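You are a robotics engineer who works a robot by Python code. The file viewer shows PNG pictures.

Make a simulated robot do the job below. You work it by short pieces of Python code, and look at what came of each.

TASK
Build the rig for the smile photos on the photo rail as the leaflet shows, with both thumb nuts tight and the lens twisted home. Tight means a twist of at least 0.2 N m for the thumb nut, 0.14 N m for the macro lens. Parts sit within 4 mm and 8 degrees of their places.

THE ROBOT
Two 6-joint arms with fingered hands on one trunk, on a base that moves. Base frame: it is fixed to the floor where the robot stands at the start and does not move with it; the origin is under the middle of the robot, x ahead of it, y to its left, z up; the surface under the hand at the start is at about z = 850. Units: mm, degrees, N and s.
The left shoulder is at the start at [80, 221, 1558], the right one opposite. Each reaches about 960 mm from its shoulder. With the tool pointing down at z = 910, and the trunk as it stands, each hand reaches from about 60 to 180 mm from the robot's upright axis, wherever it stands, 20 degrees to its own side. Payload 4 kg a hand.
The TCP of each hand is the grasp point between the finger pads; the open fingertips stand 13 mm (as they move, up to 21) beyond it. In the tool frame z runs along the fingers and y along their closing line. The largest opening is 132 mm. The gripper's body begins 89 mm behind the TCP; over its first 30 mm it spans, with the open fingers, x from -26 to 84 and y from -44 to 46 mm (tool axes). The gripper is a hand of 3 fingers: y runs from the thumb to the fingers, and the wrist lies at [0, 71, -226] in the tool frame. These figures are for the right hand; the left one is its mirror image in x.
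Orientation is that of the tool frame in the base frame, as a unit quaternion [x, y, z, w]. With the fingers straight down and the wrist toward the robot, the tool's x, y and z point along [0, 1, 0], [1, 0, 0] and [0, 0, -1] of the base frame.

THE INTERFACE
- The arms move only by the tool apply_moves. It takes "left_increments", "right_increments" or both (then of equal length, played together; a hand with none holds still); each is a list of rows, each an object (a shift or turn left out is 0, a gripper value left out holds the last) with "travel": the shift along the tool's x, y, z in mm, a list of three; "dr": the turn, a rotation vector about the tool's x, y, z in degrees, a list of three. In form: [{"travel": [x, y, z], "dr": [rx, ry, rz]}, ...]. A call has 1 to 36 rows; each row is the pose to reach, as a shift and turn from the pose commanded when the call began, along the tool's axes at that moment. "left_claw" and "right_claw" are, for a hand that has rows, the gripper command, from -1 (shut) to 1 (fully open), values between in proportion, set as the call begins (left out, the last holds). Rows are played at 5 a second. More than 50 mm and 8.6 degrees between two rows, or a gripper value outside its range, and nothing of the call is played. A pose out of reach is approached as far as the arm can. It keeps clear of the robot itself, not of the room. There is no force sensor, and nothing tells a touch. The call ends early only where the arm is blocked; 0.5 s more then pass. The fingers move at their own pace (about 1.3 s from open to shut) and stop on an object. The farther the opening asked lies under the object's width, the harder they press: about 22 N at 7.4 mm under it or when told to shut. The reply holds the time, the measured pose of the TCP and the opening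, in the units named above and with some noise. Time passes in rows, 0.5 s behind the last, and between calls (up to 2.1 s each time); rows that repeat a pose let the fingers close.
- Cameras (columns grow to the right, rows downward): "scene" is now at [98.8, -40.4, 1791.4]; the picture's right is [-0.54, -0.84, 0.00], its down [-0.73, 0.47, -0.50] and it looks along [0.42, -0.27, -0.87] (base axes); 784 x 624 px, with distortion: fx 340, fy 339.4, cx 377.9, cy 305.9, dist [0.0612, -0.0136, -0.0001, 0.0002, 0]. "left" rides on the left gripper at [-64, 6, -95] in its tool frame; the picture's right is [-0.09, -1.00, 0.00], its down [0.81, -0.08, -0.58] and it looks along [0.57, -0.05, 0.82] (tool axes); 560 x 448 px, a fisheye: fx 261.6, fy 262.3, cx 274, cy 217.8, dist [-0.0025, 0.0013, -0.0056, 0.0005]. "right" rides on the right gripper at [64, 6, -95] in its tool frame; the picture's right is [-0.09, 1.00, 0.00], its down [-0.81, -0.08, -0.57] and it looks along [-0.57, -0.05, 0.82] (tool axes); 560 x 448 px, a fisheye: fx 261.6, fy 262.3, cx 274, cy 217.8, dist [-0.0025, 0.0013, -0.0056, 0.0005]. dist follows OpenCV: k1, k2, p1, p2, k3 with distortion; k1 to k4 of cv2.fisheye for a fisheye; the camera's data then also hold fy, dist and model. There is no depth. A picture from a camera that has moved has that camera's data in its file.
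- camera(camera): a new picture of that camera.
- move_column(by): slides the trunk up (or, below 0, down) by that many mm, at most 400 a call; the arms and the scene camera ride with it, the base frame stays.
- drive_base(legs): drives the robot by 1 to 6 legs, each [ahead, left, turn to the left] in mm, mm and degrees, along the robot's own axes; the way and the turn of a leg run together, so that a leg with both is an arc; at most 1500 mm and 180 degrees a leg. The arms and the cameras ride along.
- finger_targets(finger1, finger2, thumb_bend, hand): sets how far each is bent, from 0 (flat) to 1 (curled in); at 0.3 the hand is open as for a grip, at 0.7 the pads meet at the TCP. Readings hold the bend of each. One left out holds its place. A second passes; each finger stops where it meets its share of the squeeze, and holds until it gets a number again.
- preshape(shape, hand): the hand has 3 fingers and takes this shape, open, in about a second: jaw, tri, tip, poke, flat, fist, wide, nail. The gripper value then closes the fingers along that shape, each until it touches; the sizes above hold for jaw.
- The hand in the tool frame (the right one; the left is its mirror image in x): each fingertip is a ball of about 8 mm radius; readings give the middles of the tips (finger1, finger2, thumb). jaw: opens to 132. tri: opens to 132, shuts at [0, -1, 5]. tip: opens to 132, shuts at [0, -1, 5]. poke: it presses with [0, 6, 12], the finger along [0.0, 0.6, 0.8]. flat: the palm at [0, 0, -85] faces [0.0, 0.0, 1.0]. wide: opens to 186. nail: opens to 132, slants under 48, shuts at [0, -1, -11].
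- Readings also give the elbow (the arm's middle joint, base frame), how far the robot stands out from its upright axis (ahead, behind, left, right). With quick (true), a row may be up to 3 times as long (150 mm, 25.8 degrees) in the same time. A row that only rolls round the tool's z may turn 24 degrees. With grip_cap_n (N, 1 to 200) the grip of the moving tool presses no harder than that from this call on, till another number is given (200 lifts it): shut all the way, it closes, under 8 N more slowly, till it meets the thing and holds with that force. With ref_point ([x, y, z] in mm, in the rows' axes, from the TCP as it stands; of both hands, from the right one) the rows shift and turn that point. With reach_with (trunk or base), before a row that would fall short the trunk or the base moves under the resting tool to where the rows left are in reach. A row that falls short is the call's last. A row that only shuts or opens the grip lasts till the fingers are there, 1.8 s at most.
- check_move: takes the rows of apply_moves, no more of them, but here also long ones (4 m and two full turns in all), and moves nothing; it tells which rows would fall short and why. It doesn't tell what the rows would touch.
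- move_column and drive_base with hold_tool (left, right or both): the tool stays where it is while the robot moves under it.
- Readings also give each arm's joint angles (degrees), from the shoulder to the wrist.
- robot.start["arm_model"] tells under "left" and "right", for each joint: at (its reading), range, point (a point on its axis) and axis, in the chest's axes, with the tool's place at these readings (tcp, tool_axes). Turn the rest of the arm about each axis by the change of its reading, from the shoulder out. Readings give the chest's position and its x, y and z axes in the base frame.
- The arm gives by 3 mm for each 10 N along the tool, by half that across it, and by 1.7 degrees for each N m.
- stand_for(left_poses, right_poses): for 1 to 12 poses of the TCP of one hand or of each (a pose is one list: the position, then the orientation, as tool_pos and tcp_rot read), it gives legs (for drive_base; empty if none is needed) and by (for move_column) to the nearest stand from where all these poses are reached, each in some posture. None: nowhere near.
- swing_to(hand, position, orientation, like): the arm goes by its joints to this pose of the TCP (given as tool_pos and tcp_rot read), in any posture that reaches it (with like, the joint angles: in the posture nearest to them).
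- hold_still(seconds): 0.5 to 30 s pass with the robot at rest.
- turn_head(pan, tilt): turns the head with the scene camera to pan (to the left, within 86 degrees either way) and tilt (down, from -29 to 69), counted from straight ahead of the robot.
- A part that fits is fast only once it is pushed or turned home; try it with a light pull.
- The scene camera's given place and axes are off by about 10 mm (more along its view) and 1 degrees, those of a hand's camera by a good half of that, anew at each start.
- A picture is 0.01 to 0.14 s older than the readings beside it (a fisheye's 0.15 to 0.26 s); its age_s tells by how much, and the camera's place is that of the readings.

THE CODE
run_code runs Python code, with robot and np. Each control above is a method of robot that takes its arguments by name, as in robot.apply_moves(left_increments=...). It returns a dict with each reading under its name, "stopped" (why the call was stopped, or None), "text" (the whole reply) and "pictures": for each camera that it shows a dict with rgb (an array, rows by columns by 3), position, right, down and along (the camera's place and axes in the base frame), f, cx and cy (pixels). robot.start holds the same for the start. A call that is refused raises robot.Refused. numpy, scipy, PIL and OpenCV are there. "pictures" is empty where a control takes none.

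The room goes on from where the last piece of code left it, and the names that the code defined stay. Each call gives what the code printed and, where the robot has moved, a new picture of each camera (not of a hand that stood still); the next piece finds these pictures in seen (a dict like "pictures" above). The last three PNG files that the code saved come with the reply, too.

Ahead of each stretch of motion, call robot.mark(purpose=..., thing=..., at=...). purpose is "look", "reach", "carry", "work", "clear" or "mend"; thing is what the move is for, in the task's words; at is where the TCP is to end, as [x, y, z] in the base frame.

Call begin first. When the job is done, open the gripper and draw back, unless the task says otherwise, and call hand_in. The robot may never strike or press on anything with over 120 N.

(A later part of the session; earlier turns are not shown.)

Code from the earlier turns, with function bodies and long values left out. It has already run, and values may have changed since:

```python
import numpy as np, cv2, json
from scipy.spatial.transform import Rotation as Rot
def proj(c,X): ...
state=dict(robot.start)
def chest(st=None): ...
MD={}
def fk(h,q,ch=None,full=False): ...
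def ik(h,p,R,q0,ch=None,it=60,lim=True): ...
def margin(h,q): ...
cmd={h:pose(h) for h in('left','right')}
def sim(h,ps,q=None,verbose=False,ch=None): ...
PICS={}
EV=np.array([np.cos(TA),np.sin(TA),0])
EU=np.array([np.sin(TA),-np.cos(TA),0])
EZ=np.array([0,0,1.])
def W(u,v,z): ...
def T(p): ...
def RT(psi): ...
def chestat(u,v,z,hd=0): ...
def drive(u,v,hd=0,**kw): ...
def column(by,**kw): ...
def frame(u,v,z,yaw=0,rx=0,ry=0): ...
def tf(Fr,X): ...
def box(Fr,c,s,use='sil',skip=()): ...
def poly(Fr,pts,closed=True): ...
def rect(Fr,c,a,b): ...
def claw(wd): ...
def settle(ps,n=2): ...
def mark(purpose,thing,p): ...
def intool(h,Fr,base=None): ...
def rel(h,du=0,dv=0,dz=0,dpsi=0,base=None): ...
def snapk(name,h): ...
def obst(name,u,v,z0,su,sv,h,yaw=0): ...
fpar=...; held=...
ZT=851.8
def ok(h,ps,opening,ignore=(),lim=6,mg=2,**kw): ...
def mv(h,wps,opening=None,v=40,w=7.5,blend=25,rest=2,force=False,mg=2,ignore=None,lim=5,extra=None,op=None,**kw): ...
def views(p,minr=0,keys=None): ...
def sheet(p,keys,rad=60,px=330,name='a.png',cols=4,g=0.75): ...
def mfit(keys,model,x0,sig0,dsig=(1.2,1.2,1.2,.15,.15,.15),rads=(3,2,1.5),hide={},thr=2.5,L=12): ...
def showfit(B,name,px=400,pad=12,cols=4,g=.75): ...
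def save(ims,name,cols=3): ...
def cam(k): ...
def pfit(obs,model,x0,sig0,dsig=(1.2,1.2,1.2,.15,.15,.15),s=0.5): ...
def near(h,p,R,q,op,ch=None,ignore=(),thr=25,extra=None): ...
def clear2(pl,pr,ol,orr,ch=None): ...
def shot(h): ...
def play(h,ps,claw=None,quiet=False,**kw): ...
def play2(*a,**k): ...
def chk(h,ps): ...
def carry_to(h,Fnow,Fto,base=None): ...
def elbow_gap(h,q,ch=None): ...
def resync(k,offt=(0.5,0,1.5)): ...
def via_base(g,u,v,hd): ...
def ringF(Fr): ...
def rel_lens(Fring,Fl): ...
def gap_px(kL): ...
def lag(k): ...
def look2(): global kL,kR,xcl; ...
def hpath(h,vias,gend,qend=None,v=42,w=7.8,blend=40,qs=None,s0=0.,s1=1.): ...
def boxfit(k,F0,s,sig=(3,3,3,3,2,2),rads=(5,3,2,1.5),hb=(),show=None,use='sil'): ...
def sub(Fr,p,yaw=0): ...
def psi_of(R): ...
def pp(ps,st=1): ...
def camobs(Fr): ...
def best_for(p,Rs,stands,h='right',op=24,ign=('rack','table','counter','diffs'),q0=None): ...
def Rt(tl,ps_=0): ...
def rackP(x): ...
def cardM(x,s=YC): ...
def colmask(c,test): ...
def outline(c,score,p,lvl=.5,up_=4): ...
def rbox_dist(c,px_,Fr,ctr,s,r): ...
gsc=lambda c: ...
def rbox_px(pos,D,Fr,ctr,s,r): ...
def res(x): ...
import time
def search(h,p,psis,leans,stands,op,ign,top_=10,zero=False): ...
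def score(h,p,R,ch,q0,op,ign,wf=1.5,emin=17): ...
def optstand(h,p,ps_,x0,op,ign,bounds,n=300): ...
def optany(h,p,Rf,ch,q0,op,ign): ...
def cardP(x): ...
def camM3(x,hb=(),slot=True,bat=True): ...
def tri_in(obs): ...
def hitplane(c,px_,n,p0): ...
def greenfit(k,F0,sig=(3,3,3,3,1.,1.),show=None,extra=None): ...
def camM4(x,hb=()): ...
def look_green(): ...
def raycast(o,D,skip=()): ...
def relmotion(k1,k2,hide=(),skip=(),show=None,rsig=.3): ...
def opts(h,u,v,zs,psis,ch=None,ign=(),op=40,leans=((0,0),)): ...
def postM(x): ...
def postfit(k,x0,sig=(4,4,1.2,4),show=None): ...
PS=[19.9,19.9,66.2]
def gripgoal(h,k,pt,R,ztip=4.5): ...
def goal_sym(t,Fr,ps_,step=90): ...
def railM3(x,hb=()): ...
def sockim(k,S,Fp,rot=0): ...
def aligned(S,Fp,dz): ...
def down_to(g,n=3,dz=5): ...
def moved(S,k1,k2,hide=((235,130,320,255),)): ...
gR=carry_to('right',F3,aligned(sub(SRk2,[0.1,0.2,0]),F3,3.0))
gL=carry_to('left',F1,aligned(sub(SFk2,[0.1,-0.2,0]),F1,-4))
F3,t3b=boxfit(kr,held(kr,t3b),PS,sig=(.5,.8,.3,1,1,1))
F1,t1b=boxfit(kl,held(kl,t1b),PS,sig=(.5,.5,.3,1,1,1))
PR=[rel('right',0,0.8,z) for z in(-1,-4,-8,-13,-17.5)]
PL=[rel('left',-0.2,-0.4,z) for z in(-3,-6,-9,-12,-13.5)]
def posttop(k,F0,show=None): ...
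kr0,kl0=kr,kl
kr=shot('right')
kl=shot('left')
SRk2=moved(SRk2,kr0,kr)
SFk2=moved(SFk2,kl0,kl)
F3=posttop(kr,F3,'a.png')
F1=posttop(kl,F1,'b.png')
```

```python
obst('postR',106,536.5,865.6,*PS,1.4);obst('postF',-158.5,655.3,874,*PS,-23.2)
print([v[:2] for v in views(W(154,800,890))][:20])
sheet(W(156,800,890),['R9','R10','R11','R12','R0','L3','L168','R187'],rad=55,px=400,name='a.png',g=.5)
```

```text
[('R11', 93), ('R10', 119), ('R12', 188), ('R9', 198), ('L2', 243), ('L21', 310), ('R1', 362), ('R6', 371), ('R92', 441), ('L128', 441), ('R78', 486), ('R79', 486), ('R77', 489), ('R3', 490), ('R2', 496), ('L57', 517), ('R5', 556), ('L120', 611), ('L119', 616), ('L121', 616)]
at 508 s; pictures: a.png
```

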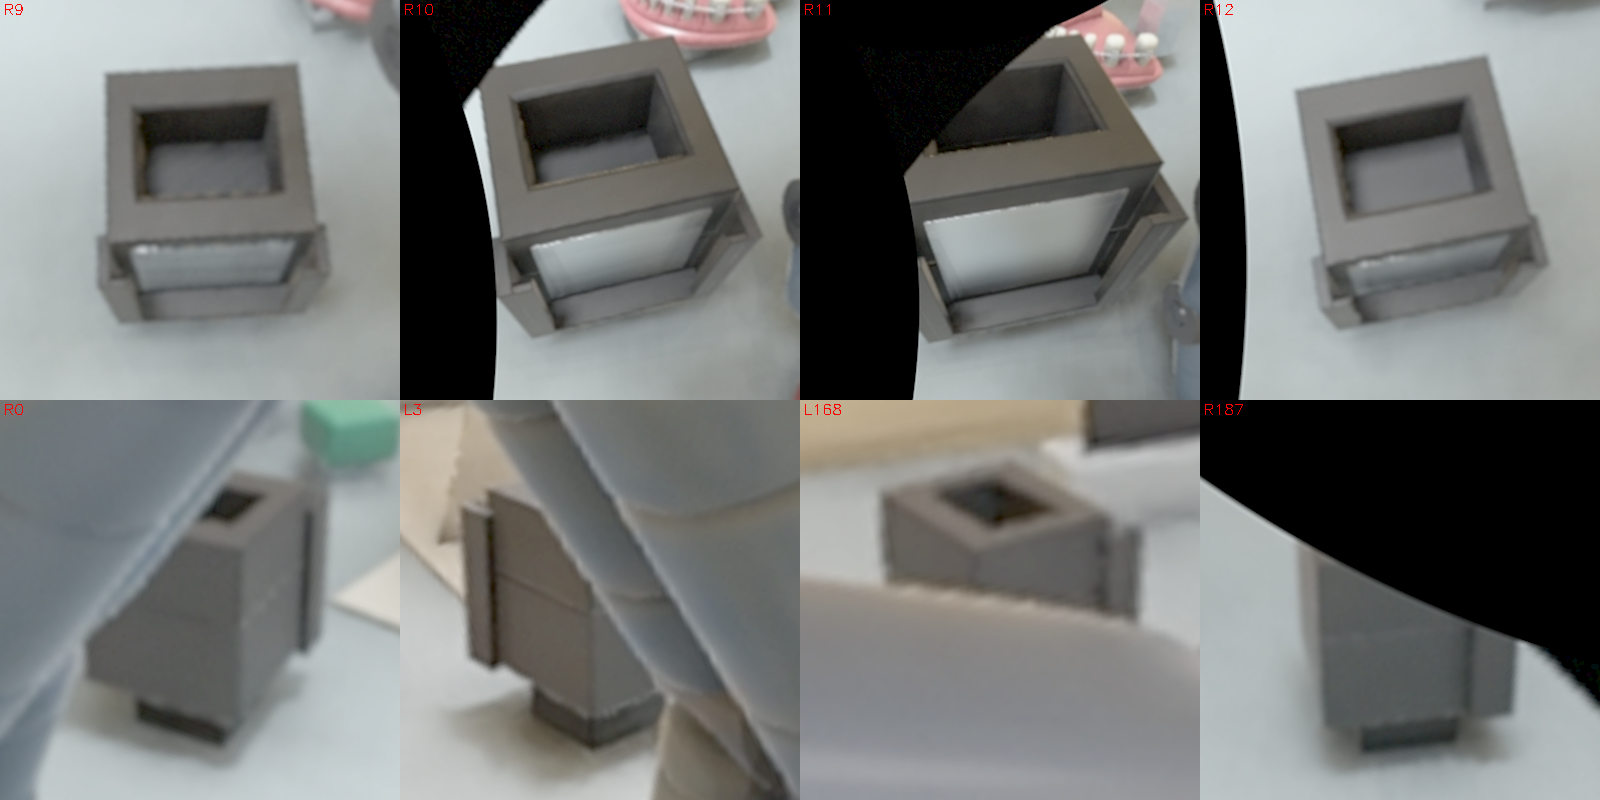

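```python
def sheetpx(k,p,rad,px,ij):
    c=cam(k);d=p-c['position'];z=d/np.linalg.norm(d);x=np.cross(z,EZ);x/=np.linalg.norm(x);y=np.cross(z,x);s=2*rad/px
    return tuple(proj(c,np.array([p-x*rad-y*rad+x*s*ij[0]+y*s*ij[1]]))[0])
def flashP(x):
    u,v,yaw,a,b,zt,zb,pa,pb,pxo,ry,rx,rzt,rzb,lip,cs=x;Fr=frame(u,v,ZT,yaw);P={}
    for n,sx,sy in(('BL',-1,-1),('BR',-1,1),('FR',1,1),('FL',1,-1)):
        P['t'+n]=[sx*a,sy*b,zt];P['b'+n]=[sx*a,sy*b,zb];P['p'+n]=[pxo+sx*pa,sy*pb,zt];P['c'+n]=[sx*cs,sy*cs,0]
        P['rt'+n]=[rx if sx>0 else a,sy*ry,rzt];P['rb'+n]=[rx if sx>0 else a,sy*ry,rzb]
    P['lL']=[rx,-lip,rzt];P['lR']=[rx,lip,rzt]
    return {k_:tf(Fr,np.array(q,float)) for k_,q in P.items()}
pk={'R9':dict(tBL=(105,73),tBR=(298,65),tFR=(314,227),tFL=(109,241),pBL=(132,107),pBR=(274,99),pFR=(285,193),pFL=(135,201),rtBL=(97,238),rtFL=(97,283),rtBR=(327,226),rtFR=(332,272),rbFL=(118,323),rbFR=(307,311)),
'R10':dict(tBR=(273,37),tFR=(339,187),tFL=(103,238),pBL=(110,96),pBR=(260,70),pFR=(295,153),pFL=(128,188),rtBR=(343,190),rtFR=(361,236),rtFL=(96,293),rbFL=(133,338),rbFR=(302,294),lL=(136,282),lR=(324,244)),
'R12':dict(tBL=(96,91),tBR=(287,57),tFR=(329,216),tFL=(121,256),pBL=(126,122),pBR=(268,94),pFR=(295,188),pFL=(145,220),rtBL=(111,259),rtFL=(117,303),rtBR=(336,215),rtFR=(349,261),rbFL=(139,331),rbFR=(324,297)),
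'R0':dict(tBL=(245,147),bBL=(243,327),bBR=(87,279),cBL=(225,345),cBR=(137,316),rbFL=(321,241),rtFL=(329,82)),
'L3':dict(bBR=(194,313),cBR=(196,349),cFR=(132,319),rtFR=(63,105),rbFR=(70,256),rbBR=(93,270),rtBR=(86,116))}
obs={k_:{n:sheetpx(k_,W(156,800,890),55,400,ij) for n,ij in d.items()} for k_,d in pk.items()}
xf,cs=pfit(obs,flashP,[154,800,14,20,23.5,70,15,11,16.5,0,27,33,66,18,18,13.8],[6,6,5,4,4,4,5,3,3,2,3,5,5,5,5,2],dsig=(2,2,2,.2,.2,.2))
```

```text
R9 {'tBL': 0.4, 'tBR': 0.1, 'tFR': 1.1, 'tFL': 2.3, 'pBL': 0.3, 'pBR': 0.6, 'pFR': 0.4, 'pFL': 0.6, 'rtBL': 1.2, 'rtFL': 0.3, 'rtBR': 1.3, 'rtFR': 0.6, 'rbFL': 0.7, 'rbFR': 2.1}
R10 {'tBR': 0.5, 'tFR': 2.4, 'tFL': 3.4, 'pBL': 0.2, 'pBR': 0.2, 'pFR': 2.1, 'pFL': 1.0, 'rtBR': 0.3, 'rtFR': 1.5, 'rtFL': 0.2, 'rbFL': 0.9, 'rbFR': 2.8, 'lL': 1.7, 'lR': 1.2}
R12 {'tBL': 0.5, 'tBR': 0.4, 'tFR': 0.4, 'tFL': 0.5, 'pBL': 0.8, 'pBR': 0.7, 'pFR': 0.8, 'pFL': 1.7, 'rtBL': 1.4, 'rtFL': 1.3, 'rtBR': 1.7, 'rtFR': 0.3, 'rbFL': 0.5, 'rbFR': 3.5}
R0 {'tBL': 0.1, 'bBL': 0.9, 'bBR': 0.5, 'cBL': 1.5, 'cBR': 1.5, 'rbFL': 1.2, 'rtFL': 1.2}
L3 {'bBR': 1.9, 'cBR': 1.1, 'cFR': 2.5, 'rtFR': 0.8, 'rbFR': 0.8, 'rbBR': 0.7, 'rtBR': 1.7}
x [154.9 800.2  13.8  20.6  23.4  67.7  16.   11.9  17.2   0.5  26.2  30.5  63.9  15.6  18.3  13.5]
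sd [1.3 1.2 0.2 0.3 0.3 0.9 1.1 0.2 0.2 0.2 0.3 0.4 0.9 0.9 0.4 0.5]
at 508 s; pictures: none, as the robot has not moved
```

```python
FL=dict(a=20.6,b=23.4,zt=67.7,zb=16.,pa=11.9,pb=17.2,px=0.3,ry=26.2,rx=30.5,rzt=63.9,rzb=15.8,cs=13.6)
def flashB(Fr):
    g=FL;B=[(Fr,[0,0,(g['zt']+g['zb'])/2],[2*g['a'],2*g['b'],g['zt']-g['zb']]),(Fr,[0,0,g['zb']/2],[2*g['cs'],2*g['cs'],g['zb']])]
    return B+[(Fr,[(g['a']+g['rx'])/2,s*(g['ry']-4),(g['rzt']+g['rzb'])/2],[g['rx']-g['a'],8,g['rzt']-g['rzb']]) for s in(-1,1)]
def flashE(Fr,pocket=True):
    g=FL;B=flashB(Fr);E=box(*B[0],'sil')+box(*B[1],'sil')
    if pocket:E+=rect(Fr,[g['px'],0,g['zt']],2*g['pa'],2*g['pb'])
    for s in(-1,1):E+=poly(Fr,[[g['a'],s*g['ry'],g['rzt']],[g['rx'],s*g['ry'],g['rzt']]],False)
    return E,B
def flashM(x):return flashE(frame(x[0],x[1],ZT,x[2]))
snapk('S197','scene')
xg,B=mfit(['R103','L168'],flashM,[294,452,-3],[6,6,10],rads=(6,4,3,2,1.5));showfit(B,'a.png',450,g=.5)
xh_,B=mfit(['R9','R12','R10'],flashM,[154.9,800.2,13.8],[6,6,10],rads=(3,2,1.5));showfit(B,'b.png',450,g=.5)
```

```text
n,med px [(67, 0.38), (78, 0.35)]
x [292.06 450.05   1.88]
sd [1.08 1.08 0.43]
view shifts {'R103': [0.5, -2.2, -2.4], 'L168': [-0.4, 2.3, -0.1]}
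n,med px [(146, 0.24), (156, 0.25), (173, 0.25)]
x [155.37 801.    14.04]
sd [0.71 0.72 0.12]
view shifts {'R9': [-0.5, -0.4, -4.5], 'R12': [-0.3, -0.9, -4.2], 'R10': [0.8, 1.3, -2.8]}
at 508 s; pictures: a.png, b.png
```

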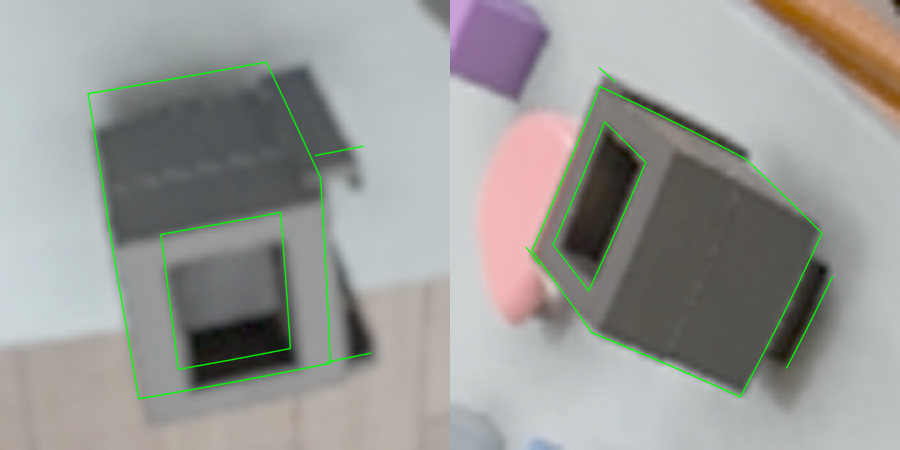

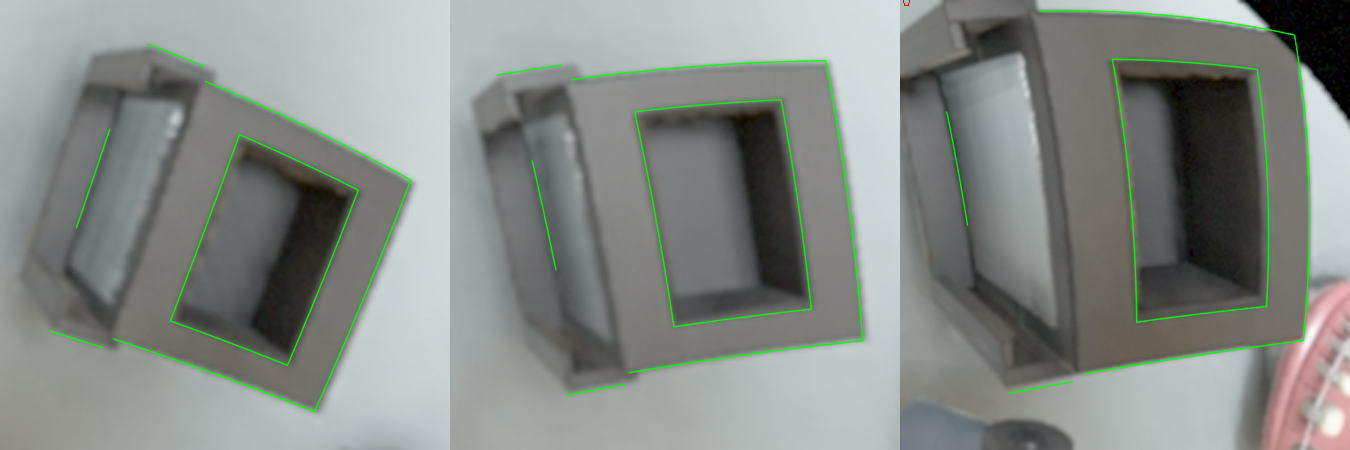

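```python
obst('flash2',298,448,ZT,52,53,68,1);obst('flash1',160,802,ZT,52,53,68,14)
def sc1(h,u,v,zs,ps_,ch):
    R=RT(ps_);p=W(u,v,zs[0]);sh=ch[0]+ch[1]@MD[h]['pt'][0];wr=p+R@np.array([0,71,-226.])
    if np.linalg.norm(wr-sh)>745:return -99
    d=ch[1].T@(wr-sh);az=np.degrees(np.arctan2(d[1],d[0]));rel_=(ps_-np.degrees(np.arctan2(-ch[1][:,0]@EU,ch[1][:,0]@EV))-az+180)%360-180;sg=1 if h=='left' else -1
    q,e=ik(h,p,R,np.array([np.clip(sg*az,-100,100),10,0,70,sg*35*np.sin(np.radians(rel_)),-80,sg*np.clip(rel_,-165,165)],float),ch,it=40)
    if e>.5:return -99
    q2,e=ik(h,W(u,v,zs[1]),R,q,ch,it=25)
    if e>.5:return -50
    return min(min(margin(h,a)*4,elbow_gap(h,a,ch),(a[3]-14)*3) for a in(q,q2))
TASKS={'post2':[[('right',391.5,574.7,(910,960),a)] for a in(8.4,98.4,188.4,-81.6)],
'nearpost':[[('right',-152,406,(933,975),a)] for a in(26,116,206,-64)],
'flash2':[[('right',294,448,(905,965),1+a),('right',-152,406,(978,1015),26+a)] for a in(0,180)]+[[('left',294,448,(905,965),1+a),('left',-152,406,(978,1015),26+a)] for a in(0,180)],
'flash1':[[(h,155,801,(905,950),14+a),(h,-158,655,(978,1015),-23+a)] for a in(0,180) for h in('left','right')],
'neardiff':[[('right',-128,417,(1005,1060),a)] for a in(116,-64)],
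'fardiff':[[('right',-134,645,(1005,1060),a)] for a in(67,247)],
'nearpurp':[[('right',-152,406,(1000,1040),a)] for a in(26,206)],
'farpurp':[[('left',-158,655,(1000,1040),a)] for a in(-23,157)],
'purp2':[[('right',488,465,(880,940),a)] for a in(0,180)],
'tray':[[('right',294,556,(880,940),11+a),('right',105,537,(945,985),1+b)] for a in(0,90,180,270) for b in(0,90,180,270)][::1],
'ujaw':[[('right',398,493,(885,940),a),('right',105,537,(985,1030),a+180)] for a in(0,180)],
'ljaw':[[(h,12,795,(880,940),a),(h,105,537,(960,1010),a-100)] for a in(100,280) for h in('left','right')]}
def evalstand(st,names):
    ch=chestat(*st);memo={}
    def g(a):
        if a not in memo:memo[a]=sc1(*a,ch)
        return memo[a]
    out={}
    for n in names:
        b=max(((min(g(a) for a in alt),i) for i,alt in enumerate(TASKS[n])));out[n]=(int(b[0]),TASKS[n][b[1]][0][0][0],TASKS[n][b[1]][0][4])
    return out
t0=time.time();RES_={}
for u in(40,110,180):
  for v in(-20,40,100):
    for hd in(5,17,29):
      for z in(1400,1490,1580):RES_[(u,v,z,hd)]=evalstand((u,v,z,hd),['post2','nearpost','flash2','flash1','neardiff','nearpurp','purp2'])
print(time.time()-t0)
for st,o in sorted(RES_.items(),key=lambda a:-min(v[0] for k_,v in a[1].items() if k_!='flash1'))[:14]:print(st,o)
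```

```text
13.021688461303711
(180, -20, 1490, 5) {'post2': (59, 'r', 98.4), 'nearpost': (46, 'r', -64), 'flash2': (19, 'r', 181), 'flash1': (-99, 'r', 194), 'neardiff': (46, 'r', -64), 'nearpurp': (19, 'r', 206), 'purp2': (36, 'r', 180)}
(180, -20, 1400, 5) {'post2': (17, 'r', 98.4), 'nearpost': (47, 'r', -64), 'flash2': (23, 'r', 181), 'flash1': (-99, 'r', 194), 'neardiff': (52, 'r', -64), 'nearpurp': (24, 'r', 206), 'purp2': (25, 'r', 180)}
(180, -20, 1400, 17) {'post2': (15, 'r', 98.4), 'nearpost': (49, 'r', -64), 'flash2': (17, 'r', 181), 'flash1': (-99, 'r', 194), 'neardiff': (49, 'r', -64), 'nearpurp': (31, 'r', 206), 'purp2': (17, 'r', 180)}
(180, -20, 1490, 17) {'post2': (57, 'r', 98.4), 'nearpost': (46, 'r', -64), 'flash2': (23, 'r', 181), 'flash1': (-99, 'r', 194), 'neardiff': (47, 'r', -64), 'nearpurp': (23, 'r', 206), 'purp2': (11, 'r', 180)}
(110, -20, 1400, 5) {'post2': (36, 'r', 98.4), 'nearpost': (36, 'r', -64), 'flash2': (10, 'l', 181), 'flash1': (-99, 'r', 194), 'neardiff': (34, 'r', -64), 'nearpurp': (15, 'r', 206), 'purp2': (49, 'r', 180)}
(40, -20, 1580, 5) {'post2': (92, 'r', 98.4), 'nearpost': (28, 'r', -64), 'flash2': (9, 'r', 181), 'flash1': (-99, 'r', 194), 'neardiff': (30, 'r', -64), 'nearpurp': (9, 'r', 206), 'purp2': (65, 'r', 180)}
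(110, -20, 1490, 5) {'post2': (78, 'r', 98.4), 'nearpost': (33, 'r', -64), 'flash2': (9, 'l', 181), 'flash1': (-99, 'r', 194), 'neardiff': (36, 'r', -64), 'nearpurp': (9, 'r', 206), 'purp2': (45, 'r', 180)}
(40, -20, 1400, 5) {'post2': (63, 'r', 188.4), 'nearpost': (31, 'r', -64), 'flash2': (17, 'l', 181), 'flash1': (-99, 'r', 194), 'neardiff': (8, 'r', -64), 'nearpurp': (12, 'r', 206), 'purp2': (68, 'r', 180)}
(40, -20, 1490, 5) {'post2': (91, 'r', 98.4), 'nearpost': (28, 'r', -64), 'flash2': (4, 'r', 181), 'flash1': (-99, 'r', 194), 'neardiff': (33, 'r', -64), 'nearpurp': (9, 'r', 206), 'purp2': (64, 'r', 180)}
(180, 40, 1400, 5) {'post2': (4, 'r', 98.4), 'nearpost': (26, 'r', -64), 'flash2': (5, 'r', 181), 'flash1': (-99, 'r', 194), 'neardiff': (32, 'r', -64), 'nearpurp': (6, 'r', 206), 'purp2': (14, 'r', 180)}
(110, -20, 1400, 17) {'post2': (47, 'r', 188.4), 'nearpost': (39, 'r', -64), 'flash2': (3, 'l', 181), 'flash1': (-99, 'r', 194), 'neardiff': (23, 'r', -64), 'nearpurp': (22, 'r', 206), 'purp2': (39, 'r', 180)}
(110, -20, 1490, 17) {'post2': (76, 'r', 98.4), 'nearpost': (36, 'r', -64), 'flash2': (2, 'l', 181), 'flash1': (-99, 'r', 194), 'neardiff': (40, 'r', -64), 'nearpurp': (17, 'r', 206), 'purp2': (32, 'r', 180)}
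(40, 40, 1490, 5) {'post2': (67, 'r', 98.4), 'nearpost': (17, 'r', -64), 'flash2': (1, 'r', 181), 'flash1': (-99, 'r', 194), 'neardiff': (20, 'r', -64), 'nearpurp': (2, 'r', 206), 'purp2': (42, 'r', 180)}
(180, 40, 1490, 5) {'post2': (46, 'r', 98.4), 'nearpost': (24, 'r', -64), 'flash2': (1, 'r', 181), 'flash1': (-99, 'r', 194), 'neardiff': (24, 'r', -64), 'nearpurp': (1, 'r', 206), 'purp2': (10, 'r', 180)}
at 508 s; pictures: none, as the robot has not moved
```

```python
RES_={}
for u in(100,140,180,220):
  for v in(-110,-70,-30):
    for hd in(0,10,20):
      for z in(1440,1500,1560):RES_[(u,v,z,hd)]=evalstand((u,v,z,hd),['post2','nearpost','flash2','neardiff','nearpurp','purp2','tray','ujaw'])
for st,o in sorted(RES_.items(),key=lambda a:-min(v[0] for k_,v in a[1].items()))[:10]:print(st,o)
print(T(chest()[0]),state['robot x, y, heading'])
```

```text
(100, -110, 1440, 0) {'post2': (88, 'r', 98.4), 'nearpost': (69, 'r', -64), 'flash2': (44, 'l', 181), 'neardiff': (64, 'r', -64), 'nearpurp': (38, 'r', 206), 'purp2': (52, 'r', 180), 'tray': (74, 'r', 101), 'ujaw': (-99, 'r', 180)}
(100, -110, 1500, 0) {'post2': (46, 'r', 188.4), 'nearpost': (35, 'r', 206), 'flash2': (-99, 'l', 181), 'neardiff': (70, 'r', -64), 'nearpurp': (35, 'r', 206), 'purp2': (62, 'r', 180), 'tray': (12, 'r', 191), 'ujaw': (-99, 'r', 180)}
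(100, -110, 1560, 0) {'post2': (-99, 'r', -81.6), 'nearpost': (-99, 'r', -64), 'flash2': (-99, 'l', 181), 'neardiff': (-99, 'r', -64), 'nearpurp': (35, 'r', 206), 'purp2': (76, 'r', 180), 'tray': (-99, 'r', 281), 'ujaw': (-99, 'r', 180)}
(100, -110, 1440, 10) {'post2': (78, 'r', 98.4), 'nearpost': (67, 'r', -64), 'flash2': (41, 'l', 181), 'neardiff': (50, 'r', -64), 'nearpurp': (40, 'r', 206), 'purp2': (66, 'r', 180), 'tray': (64, 'r', 101), 'ujaw': (-99, 'r', 180)}
(100, -110, 1500, 10) {'post2': (99, 'r', 98.4), 'nearpost': (67, 'r', -64), 'flash2': (-99, 'l', 181), 'neardiff': (69, 'r', -64), 'nearpurp': (36, 'r', 206), 'purp2': (78, 'r', 180), 'tray': (93, 'r', 101), 'ujaw': (-99, 'r', 180)}
(100, -110, 1560, 10) {'post2': (66, 'r', 188.4), 'nearpost': (36, 'r', 206), 'flash2': (-99, 'l', 181), 'neardiff': (69, 'r', -64), 'nearpurp': (35, 'r', 206), 'purp2': (79, 'r', 180), 'tray': (27, 'r', 191), 'ujaw': (-99, 'r', 180)}
(100, -110, 1440, 20) {'post2': (75, 'r', 98.4), 'nearpost': (67, 'r', -64), 'flash2': (-99, 'l', 181), 'neardiff': (37, 'r', -64), 'nearpurp': (44, 'r', 206), 'purp2': (76, 'r', 180), 'tray': (55, 'r', 101), 'ujaw': (-99, 'r', 180)}
(100, -110, 1500, 20) {'post2': (99, 'r', 98.4), 'nearpost': (66, 'r', -64), 'flash2': (-99, 'l', 181), 'neardiff': (63, 'r', -64), 'nearpurp': (39, 'r', 206), 'purp2': (75, 'r', 180), 'tray': (83, 'r', 101), 'ujaw': (-99, 'r', 180)}
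(100, -110, 1560, 20) {'post2': (99, 'r', 98.4), 'nearpost': (67, 'r', -64), 'flash2': (-99, 'l', 181), 'neardiff': (67, 'r', -64), 'nearpurp': (38, 'r', 206), 'purp2': (75, 'r', 180), 'tray': (41, 'r', 191), 'ujaw': (-99, 'r', 180)}
(100, -70, 1440, 0) {'post2': (73, 'r', 98.4), 'nearpost': (51, 'r', -64), 'flash2': (28, 'l', 181), 'neardiff': (56, 'r', -64), 'nearpurp': (24, 'r', 206), 'purp2': (58, 'r', 180), 'tray': (59, 'r', 101), 'ujaw': (-99, 'r', 180)}
[  91.29  248.06 1582.  ] [206.4, -164.5, -8.3]
at 508 s; pictures: none, as the robot has not moved
```

```python
for st,o in sorted(RES_.items(),key=lambda a:-min(v[0] for k_,v in a[1].items() if k_!='ujaw'))[:14]:print(st,{k_:(v[0],v[1],v[2]) for k_,v in o.items()})
print([v[:2] for v in views(W(398,493,875))][:14]);print([v[:2] for v in views(W(12,800,875))][:24])
sheet(W(392,493,875),['R155','R154','L161','L123','L168','R103','R125','R129'],rad=60,px=400,name='a.png',g=.75)
sheet(W(10,805,878),['R10','R12','R0','R160','R187','L190','L2','L21'],rad=65,px=400,name='b.png',g=.75)
```

```text
(100, -110, 1440, 10) {'post2': (78, 'r', 98.4), 'nearpost': (67, 'r', -64), 'flash2': (41, 'l', 181), 'neardiff': (50, 'r', -64), 'nearpurp': (40, 'r', 206), 'purp2': (66, 'r', 180), 'tray': (64, 'r', 101), 'ujaw': (-99, 'r', 180)}
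(100, -110, 1440, 0) {'post2': (88, 'r', 98.4), 'nearpost': (69, 'r', -64), 'flash2': (44, 'l', 181), 'neardiff': (64, 'r', -64), 'nearpurp': (38, 'r', 206), 'purp2': (52, 'r', 180), 'tray': (74, 'r', 101), 'ujaw': (-99, 'r', 180)}
(140, -110, 1440, 10) {'post2': (68, 'r', 98.4), 'nearpost': (75, 'r', -64), 'flash2': (38, 'l', 181), 'neardiff': (67, 'r', -64), 'nearpurp': (46, 'r', 206), 'purp2': (46, 'r', 180), 'tray': (55, 'r', 101), 'ujaw': (-99, 'r', 180)}
(140, -110, 1440, 0) {'post2': (79, 'r', 98.4), 'nearpost': (41, 'r', 206), 'flash2': (31, 'l', 181), 'neardiff': (77, 'r', -64), 'nearpurp': (43, 'r', 206), 'purp2': (33, 'r', 180), 'tray': (67, 'r', 101), 'ujaw': (-99, 'r', 180)}
(220, -70, 1500, 20) {'post2': (61, 'r', 98.4), 'nearpost': (49, 'r', 206), 'flash2': (42, 'r', 181), 'neardiff': (73, 'r', -64), 'nearpurp': (49, 'r', 206), 'purp2': (30, 'r', 180), 'tray': (57, 'r', 281), 'ujaw': (-99, 'r', 180)}
(180, -110, 1440, 20) {'post2': (54, 'r', 98.4), 'nearpost': (81, 'r', -64), 'flash2': (28, 'l', 181), 'neardiff': (69, 'r', -64), 'nearpurp': (56, 'r', 206), 'purp2': (43, 'r', 180), 'tray': (41, 'r', 101), 'ujaw': (-99, 'r', 180)}
(220, -70, 1440, 20) {'post2': (33, 'r', 98.4), 'nearpost': (75, 'r', -64), 'flash2': (34, 'r', 181), 'neardiff': (76, 'r', -64), 'nearpurp': (52, 'r', 206), 'purp2': (27, 'r', 180), 'tray': (28, 'r', 281), 'ujaw': (-99, 'r', 180)}
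(100, -70, 1440, 10) {'post2': (67, 'r', 98.4), 'nearpost': (51, 'r', -64), 'flash2': (26, 'l', 181), 'neardiff': (45, 'r', -64), 'nearpurp': (28, 'r', 206), 'purp2': (63, 'r', 180), 'tray': (52, 'r', 101), 'ujaw': (-99, 'r', 180)}
(180, -70, 1500, 10) {'post2': (75, 'r', 98.4), 'nearpost': (38, 'r', 206), 'flash2': (26, 'r', 181), 'neardiff': (66, 'r', -64), 'nearpurp': (38, 'r', 206), 'purp2': (40, 'r', 180), 'tray': (63, 'r', 101), 'ujaw': (-99, 'r', 180)}
(100, -70, 1440, 0) {'post2': (73, 'r', 98.4), 'nearpost': (51, 'r', -64), 'flash2': (28, 'l', 181), 'neardiff': (56, 'r', -64), 'nearpurp': (24, 'r', 206), 'purp2': (58, 'r', 180), 'tray': (59, 'r', 101), 'ujaw': (-99, 'r', 180)}
(140, -70, 1440, 0) {'post2': (63, 'r', 98.4), 'nearpost': (58, 'r', -64), 'flash2': (24, 'l', 181), 'neardiff': (61, 'r', -64), 'nearpurp': (29, 'r', 206), 'purp2': (38, 'r', 180), 'tray': (51, 'r', 101), 'ujaw': (-99, 'r', 180)}
(140, -70, 1500, 0) {'post2': (92, 'r', 98.4), 'nearpost': (26, 'r', 206), 'flash2': (24, 'l', 181), 'neardiff': (59, 'r', -64), 'nearpurp': (27, 'r', 206), 'purp2': (47, 'r', 180), 'tray': (79, 'r', 101), 'ujaw': (-99, 'r', 180)}
(180, -30, 1500, 10) {'post2': (64, 'r', 98.4), 'nearpost': (50, 'r', -64), 'flash2': (24, 'r', 181), 'neardiff': (50, 'r', -64), 'nearpurp': (24, 'r', 206), 'purp2': (32, 'r', 180), 'tray': (50, 'r', 101), 'ujaw': (-99, 'r', 180)}
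(180, -30, 1440, 10) {'post2': (36, 'r', 98.4), 'nearpost': (50, 'r', -64), 'flash2': (26, 'r', 181), 'neardiff': (53, 'r', -64), 'nearpurp': (27, 'r', 206), 'purp2': (33, 'r', 180), 'tray': (22, 'r', 101), 'ujaw': (-99, 'r', 180)}
[('L161', 280), ('L123', 295), ('R118', 309), ('R129', 311), ('R125', 380), ('L168', 485), ('L128', 550), ('L130', 576), ('L133', 576), ('R96', 586), ('L1', 644)]
[('L20', 141), ('L19', 160), ('L9', 177), ('L6', 178), ('L4', 182), ('L7', 182), ('L10', 182), ('L13', 182), ('R8', 196), ('L2', 198), ('L21', 218), ('L104', 219), ('R7', 228), ('L101', 271), ('L102', 272), ('R12', 277), ('R9', 291), ('L22', 307), ('L25', 319), ('L27', 320), ('L29', 321), ('L24', 322), ('L23', 325), ('L32', 329)]
at 508 s; pictures: a.png, b.png
```

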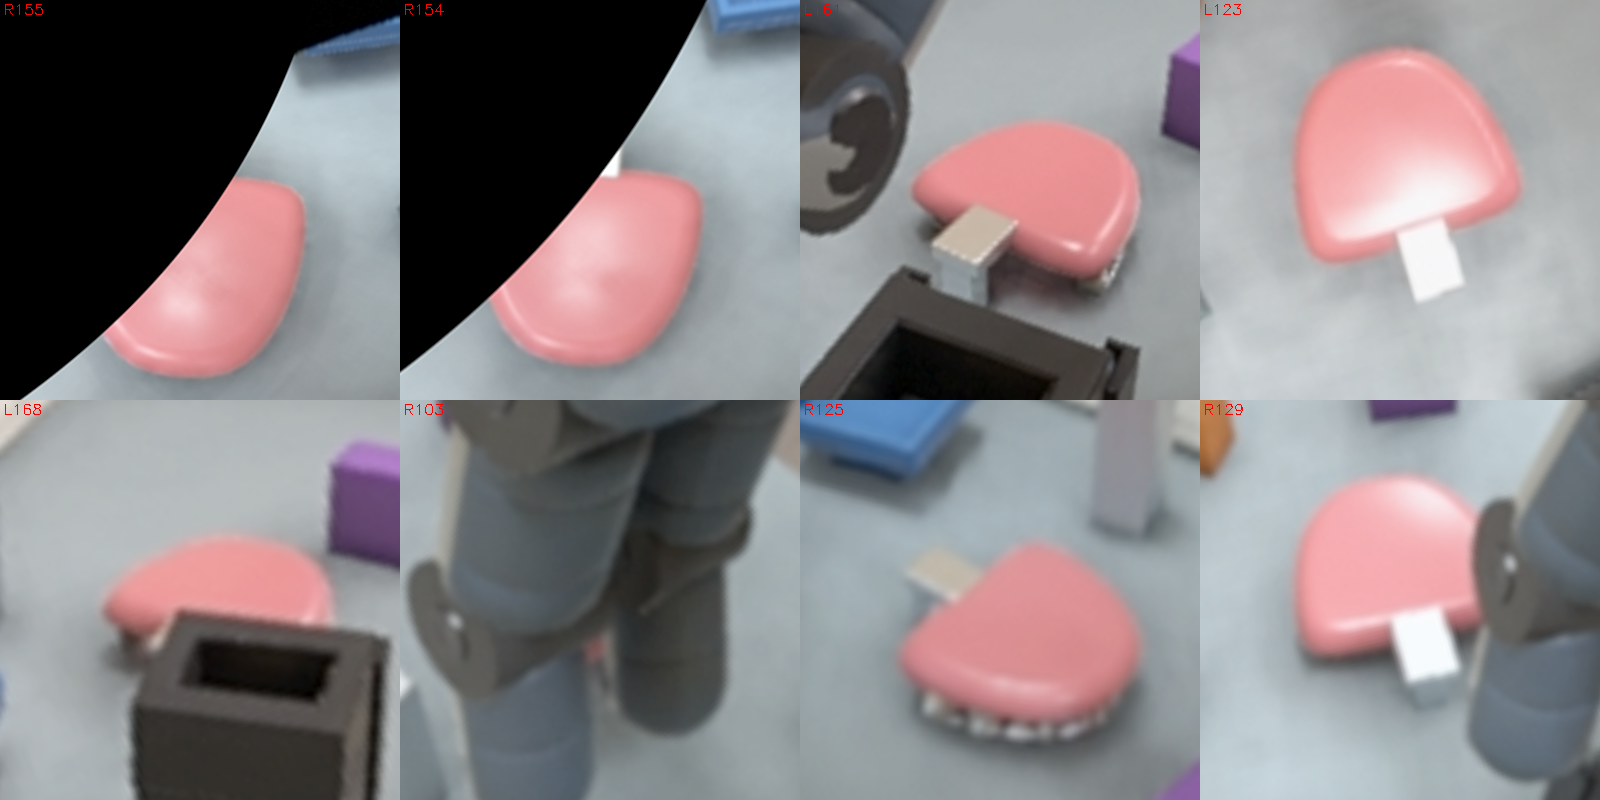

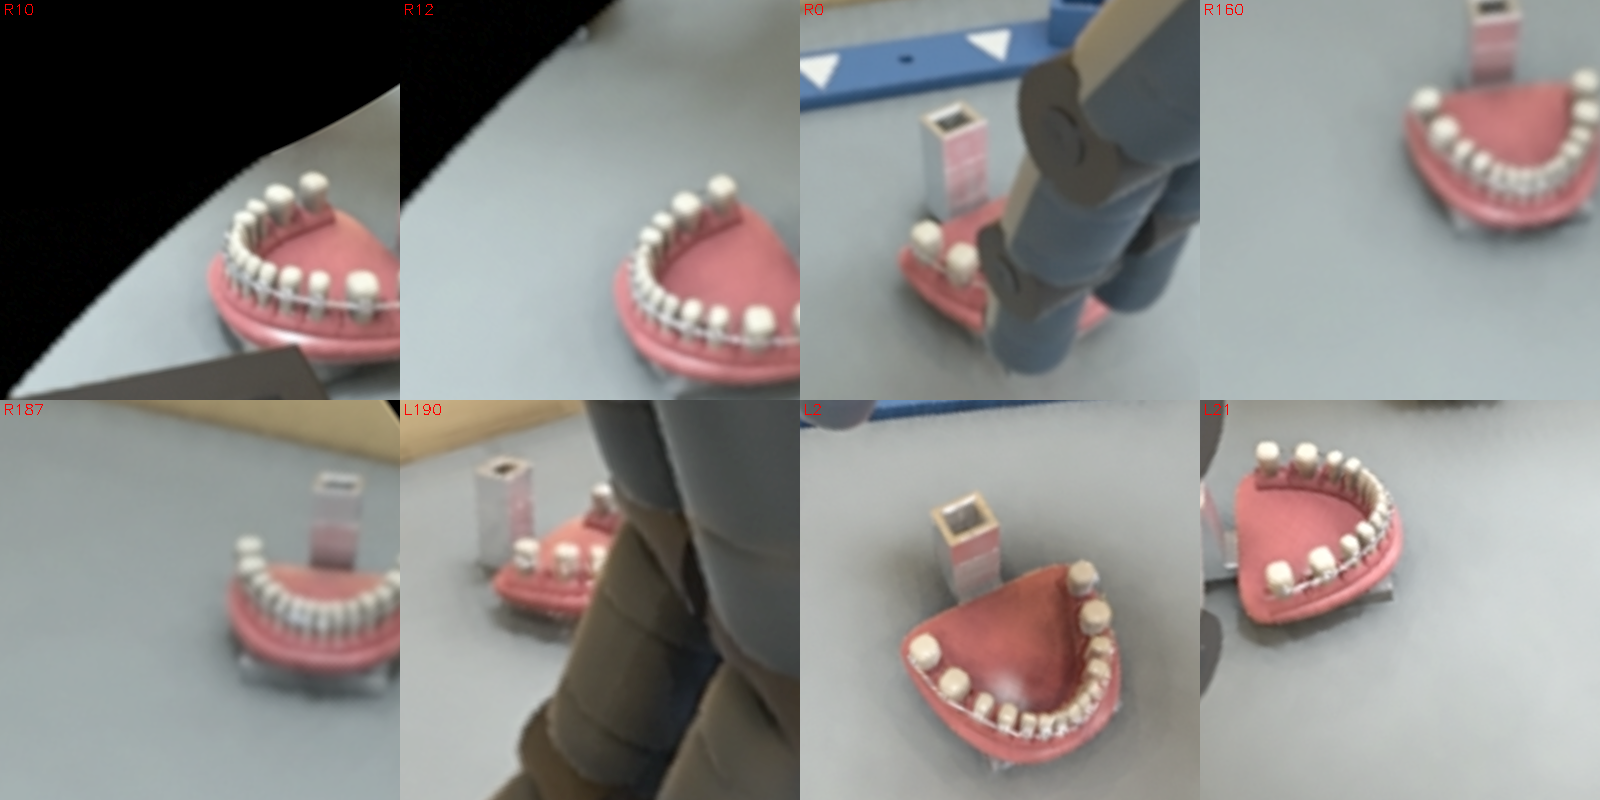

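```python
print(evalstand((205,-60,1505,15),['post2','nearpost','flash2','neardiff','nearpurp','purp2','tray']))
c0=chest()
for q in([-5,-45,0,112,-35,-70,-100],[-5,-50,0,125,-35,-80,-100],[0,-55,0,132,-35,-80,-100],[0,-48,0,135,-35,-85,-100],[0,-40,0,130,-30,-85,-100]):
    q=np.array(q,float);p,R,pts,axs=fk('left',q,None,True);print(q,'tcp',(c0[1].T@(p-c0[0])).round(0),T(p).round(0),'z',T(R[:,2]).round(2),psi_of(R),'wrist',T(pts[4]).round(0),'elbow',T(pts[2]).round(0),round(elbow_gap('left',q)),near('left',p,R,q,36,thr=60))
```

```text
{'post2': (66, 'r', 98.4), 'nearpost': (41, 'r', 206), 'flash2': (41, 'r', 181), 'neardiff': (66, 'r', -64), 'nearpurp': (41, 'r', 206), 'purp2': (35, 'r', 180), 'tray': (60, 'r', 281)}
[  -5.  -45.    0.  112.  -35.  -70. -100.] tcp [ 110.  266. -689.] [-190.  309.  892.] z [ 0.1  -0.23 -0.97] -103.0 wrist [-145.  345. 1122.] elbow [-119.   46. 1290.] 56 {}
[  -5.  -50.    0.  125.  -35.  -80. -100.] tcp [ 101.  271. -623.] [-193.  299.  959.] z [ 0.1  -0.23 -0.97] -97.5 wrist [-145.  341. 1187.] elbow [-116.   21. 1311.] 57 {}
[   0.  -55.    0.  132.  -35.  -80. -100.] tcp [  86.  273. -589.] [-192.  284.  993.] z [ 0.11 -0.18 -0.98] -92.8 wrist [-147.  322. 1222.] elbow [ -90.    2. 1335.] 43 {}
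[   0.  -48.    0.  135.  -35.  -85. -100.] tcp [ 154.  273. -565.] [-205.  351. 1017.] z [ 0.09 -0.08 -0.99] -90.5 wrist [-155.  368. 1248.] elbow [ -95.   34. 1303.] 43 {}
[   0.  -40.    0.  130.  -30.  -85. -100.] tcp [ 210.  253. -583.] [-195.  409.  999.] z [ 0.17 -0.01 -0.99] -90.9 wrist [-163.  411. 1233.] elbow [-103.   75. 1270.] 43 {'battery/fin': 51, 'camera/fin': 50}
at 508 s; pictures: none, as the robot has not moved
```

```python
QREST=np.array([0,-53,0,133,-35,-80,-100.]);gl=fk('left',QREST)[:2]
p0,R0=cmd['left']
PL=hpath('left',[p0+W(0,0,50),W(-120,560,1035),W(-150,400,1025)],gl,qend=QREST,blend=35,s0=.1);PL=[(p0+W(0,0,6),R0)]+PL
print(ok('left',PL,36,thr=40,other=False));(m,e),qs=sim('left',PL);print(min(elbow_gap('left',q) for q in qs));pp(PL,2)
# right: the pose that the drive and the trunk's descent turn into the look at post 2
N_=(205,-60,15);gP2=(W(391.5,572,960),RT(98.4));gvr=via_base((gP2[0]+W(0,0,78),gP2[1]),*N_);print(T(gvr[0]),psi_of(gvr[1]))
```

```text
left rows 13 margin 12.9 err 0.0 near {('lens', 'hand'): (21, 0), ('bsockF', 'fin'): (33, 0), ('postF', 'fin'): (8, 1), ('lens', 'fin'): (20, 6)} qend [  -0.  -53.    0.  133.  -35.  -80. -100.]
True
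43.49497128630472
0 [-158.  657.  939.] [ 0.08  0.06 -1.  ] -112.9
2 [-156.  651.  982.] [ 0.08  0.05 -1.  ] -112.5
4 [-130.  585. 1021.] [ 0.07  0.01 -1.  ] -108.4
6 [-130.  507. 1032.] [ 0.07 -0.03 -1.  ] -104.2
8 [-145.  427. 1027.] [ 0.08 -0.07 -0.99] -100.0
10 [-175.  353. 1012.] [ 0.09 -0.11 -0.99] -95.7
12 [-197.  310. 1000.] [ 0.1  -0.13 -0.99] -93.1
[ 326.23  863.25 1038.  ] 93.8
at 508 s; pictures: none, as the robot has not moved
```

```python
p0,R0=cmd['right'];PR=[(p0+W(0,0,z),R0) for z in(6,20,40,55,62)]
n=len(PL);PR+=[PR[-1]]*(n-len(PR));print(ok('right',PR,36,thr=30,other=False),clear2(PL,PR,36,36))
t=play2(PL,PR,check=True,pad=True)
if t.startswith('every row'):
    play2(PL,PR,pad=True)
    mark('reach','third grey post',W(391.5,574.7,910))
    drive(*N_)
    column(-78,hold_tool='right')
    kr=shot('right');resync(kr);kl=shot('left');resync(kl);print(T(chest()[0]),T(cmd['right'][0]),T(cmd['left'][0]))
```

```text
right rows 13 margin 26.5 err 0.0 near {('postR', 'fin'): (5, 0)} qend [ -49.  -26.    0.  121.  -33.  -73. -122.]
arm gap 72 at 6
False 72.53226224118256
L [12.9  0. ] R [26.5  0. ] 13
every row is in reach
left fingertips at the last pose, as now bent (base frame): [[335.0, 67.0, 997.0], [357.0, 58.0, 994.0], [366.0, 111.0, 991.0]]
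right fingertips at the last pose, as now bent (base frame): [[448.0, -279.0, 987.0], [454.0, -256.0, 985.0], [502.0, -281.0, 987.0]]
left t 512.0 pos [356.7  86.1 998.1] d_cmd [-0.03 -1.1  -1.46] rot_err [-0.14 -0.13  0.21] w 35.8 stopped None q [ -1.  -53.5   0.  132.5 -35.  -79.6 -98.2]
right t 512.0 pos [ 476.  -272.9  991.6] d_cmd [-1.05  2.82 -1.88] rot_err [0.28 0.02 0.  ] w 35.1 stopped None q [ -50.2  -26.1    0.   120.4  -33.6  -73.3 -120.6]
ok [-123.0, -175.5, -3.9] [205.67 -60.24   0.  ]
left t 514.4 pos [  9.3  88.8 996.6] d_cmd [ 1.72  1.81 -2.96] rot_err [-0.01 -0.06  0.58] w 35.8 stopped None q [ -1.  -53.5   0.  132.5 -35.  -79.6 -98.2]
right t 514.4 pos [ 159.5 -259.9  991.2] d_cmd [ 4.12  5.73 -2.28] rot_err [0.15 0.09 0.33] w 35.1 stopped None q [ -50.2  -26.1    0.   120.4  -33.7  -73.3 -120.6]
left t 516.2 pos [  7.4  88.1 920.9] d_cmd [-0.18  1.11 -0.66] rot_err [-0.15 -0.16  0.48] w 35.8 stopped None q [ -1.  -53.6   0.  132.5 -35.  -79.5 -98.3]
right t 516.2 pos [ 156.3 -260.   992.3] d_cmd [ 0.92  5.63 -1.18] rot_err [ 0.39 -0.02  0.33] w 35.1 stopped None q [ -50.2  -25.     0.   132.7  -32.2  -84.5 -128. ]
chest [-122.4, -174.3, 1506.2] [-758.0, 82.0]
R197
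L198
[ 204.34  -60.06 1506.2 ] [196.34 230.74 993.37] [-85.57 -20.72 922.88]
at 516 s; pictures: scene, right, left
```

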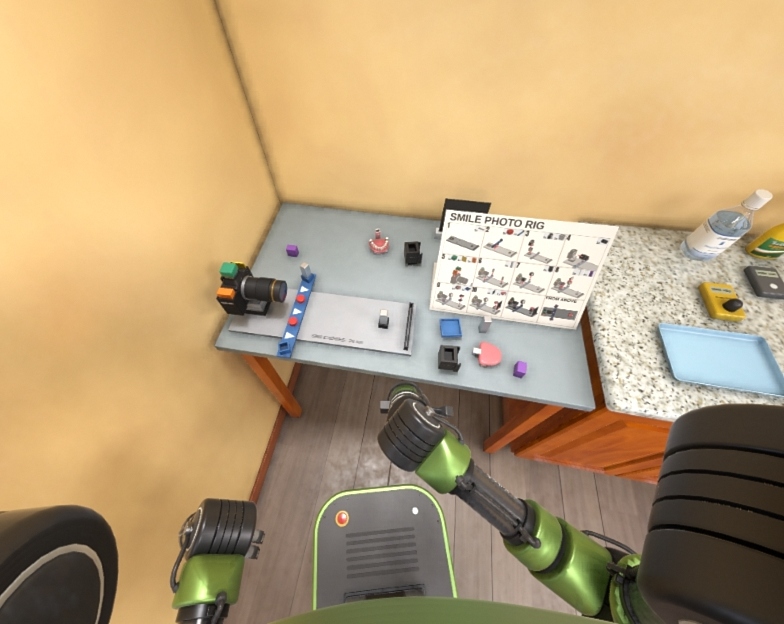

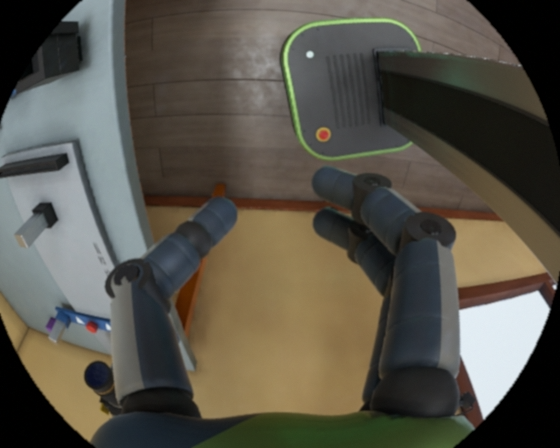

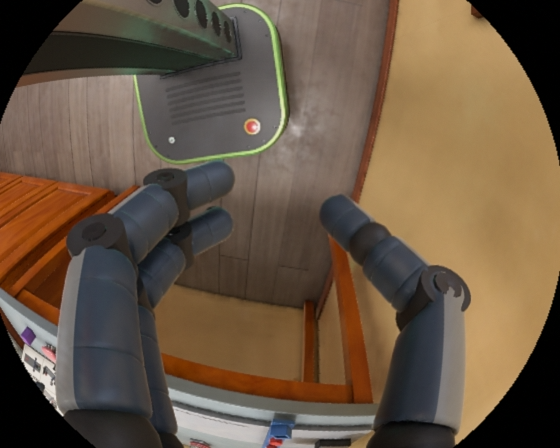

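```python
print(opts('right',-152,406,(933,975),[26,116,206,-64],None,('bsockN',)))
gP2=(W(391.5,572,958),RT(98.4))
ps=hpath('right',[W(330,480,990)],gP2,blend=60)
good=ok('right',ps,36,thr=40);print(good);(m,e),qs=sim('right',ps);print(min(elbow_gap('right',q) for q in qs))
if good and chk('right',ps).startswith('every row'):
    play('right',settle(ps,2));k=shot('right');F2=postfit(k,[391.5,574.7,ZT,8.4],show='a.png')
```

```text
['206:m34 e43 q[-47, 35, 50, -134] ', '-64:m36 e71 q[-38, 42, 38, 105] ']
right rows 14 margin 14.6 err 0.0 near {('post2', 'fin'): (31, 13)} qend [  6.  18.   0.  81. -40. -98. -96.]
True
41.95991200732692
every row is in reach
right fingertips at the last pose, as now bent (base frame): [[410.0, -527.0, 951.0], [434.0, -532.0, 950.0], [413.0, -582.0, 953.0]]
right t 519.6 pos [ 419.4 -556.6  956.6] d_cmd [ 3.12 -2.38 -1.4 ] rot_err [ 0.01  0.11 -0.14] w 35.1 stopped None q [  6.2  18.2   0.   81.7 -40.4 -98.  -96.2]
R199
n,med px [(49, 0.23)]
x [392.39 573.16 852.04   7.38]
sd [0.08 0.33 0.63 0.63]
at 520 s; pictures: scene, right, a.png
```

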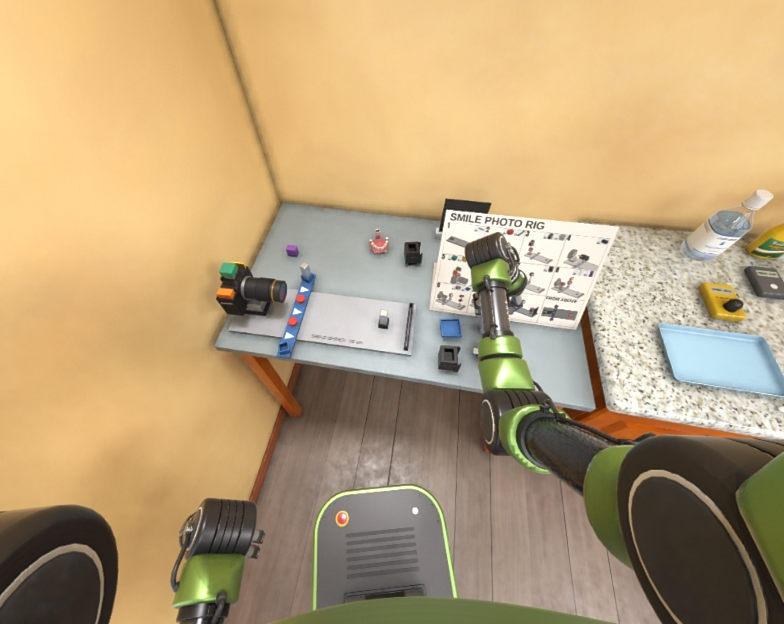

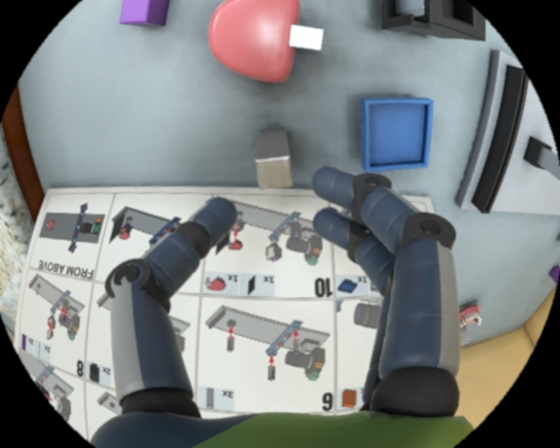

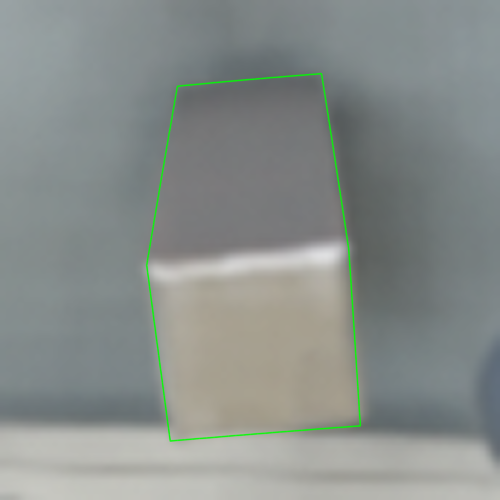

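```python
a=T(F2[0]);gR=gripgoal('right',k,W(a[0],a[1],ZT+54),RT(97.8));off=PICS[k]['cmd'][0]-PICS[k]['base'][0];print(T(off))
gR=(gR[0]-off*np.array([.5,.5,0]),gR[1])
mv('right',[(gR[0]+W(0,0,18),gR[1]),gR],v=12,blend=5,opening=32,ignore=('post2','table'))
k=shot('right');F2=postfit(k,fpar(F2)[:4]);print(intool('right',sub(F2,[0,0,54]),PICS[k]['base'])[0])
```

```text
[-0.61 -3.77  0.7 ]
right rows 6 margin 17.7 err 0.0 near {} qend [  6.  18.   0.  73. -40. -92. -90.]
right t 521.3 T [392.76 574.45 907.5 ] d [ 0.68  3.18 -3.5 ] w 31.5 mg 17.7
R200
n,med px [(68, 0.08)]
x [391.52 572.82 850.91   8.56]
sd [0.05 0.28 0.34 0.34]
[1.35 1.01 2.81]
at 521 s; pictures: scene, right
```

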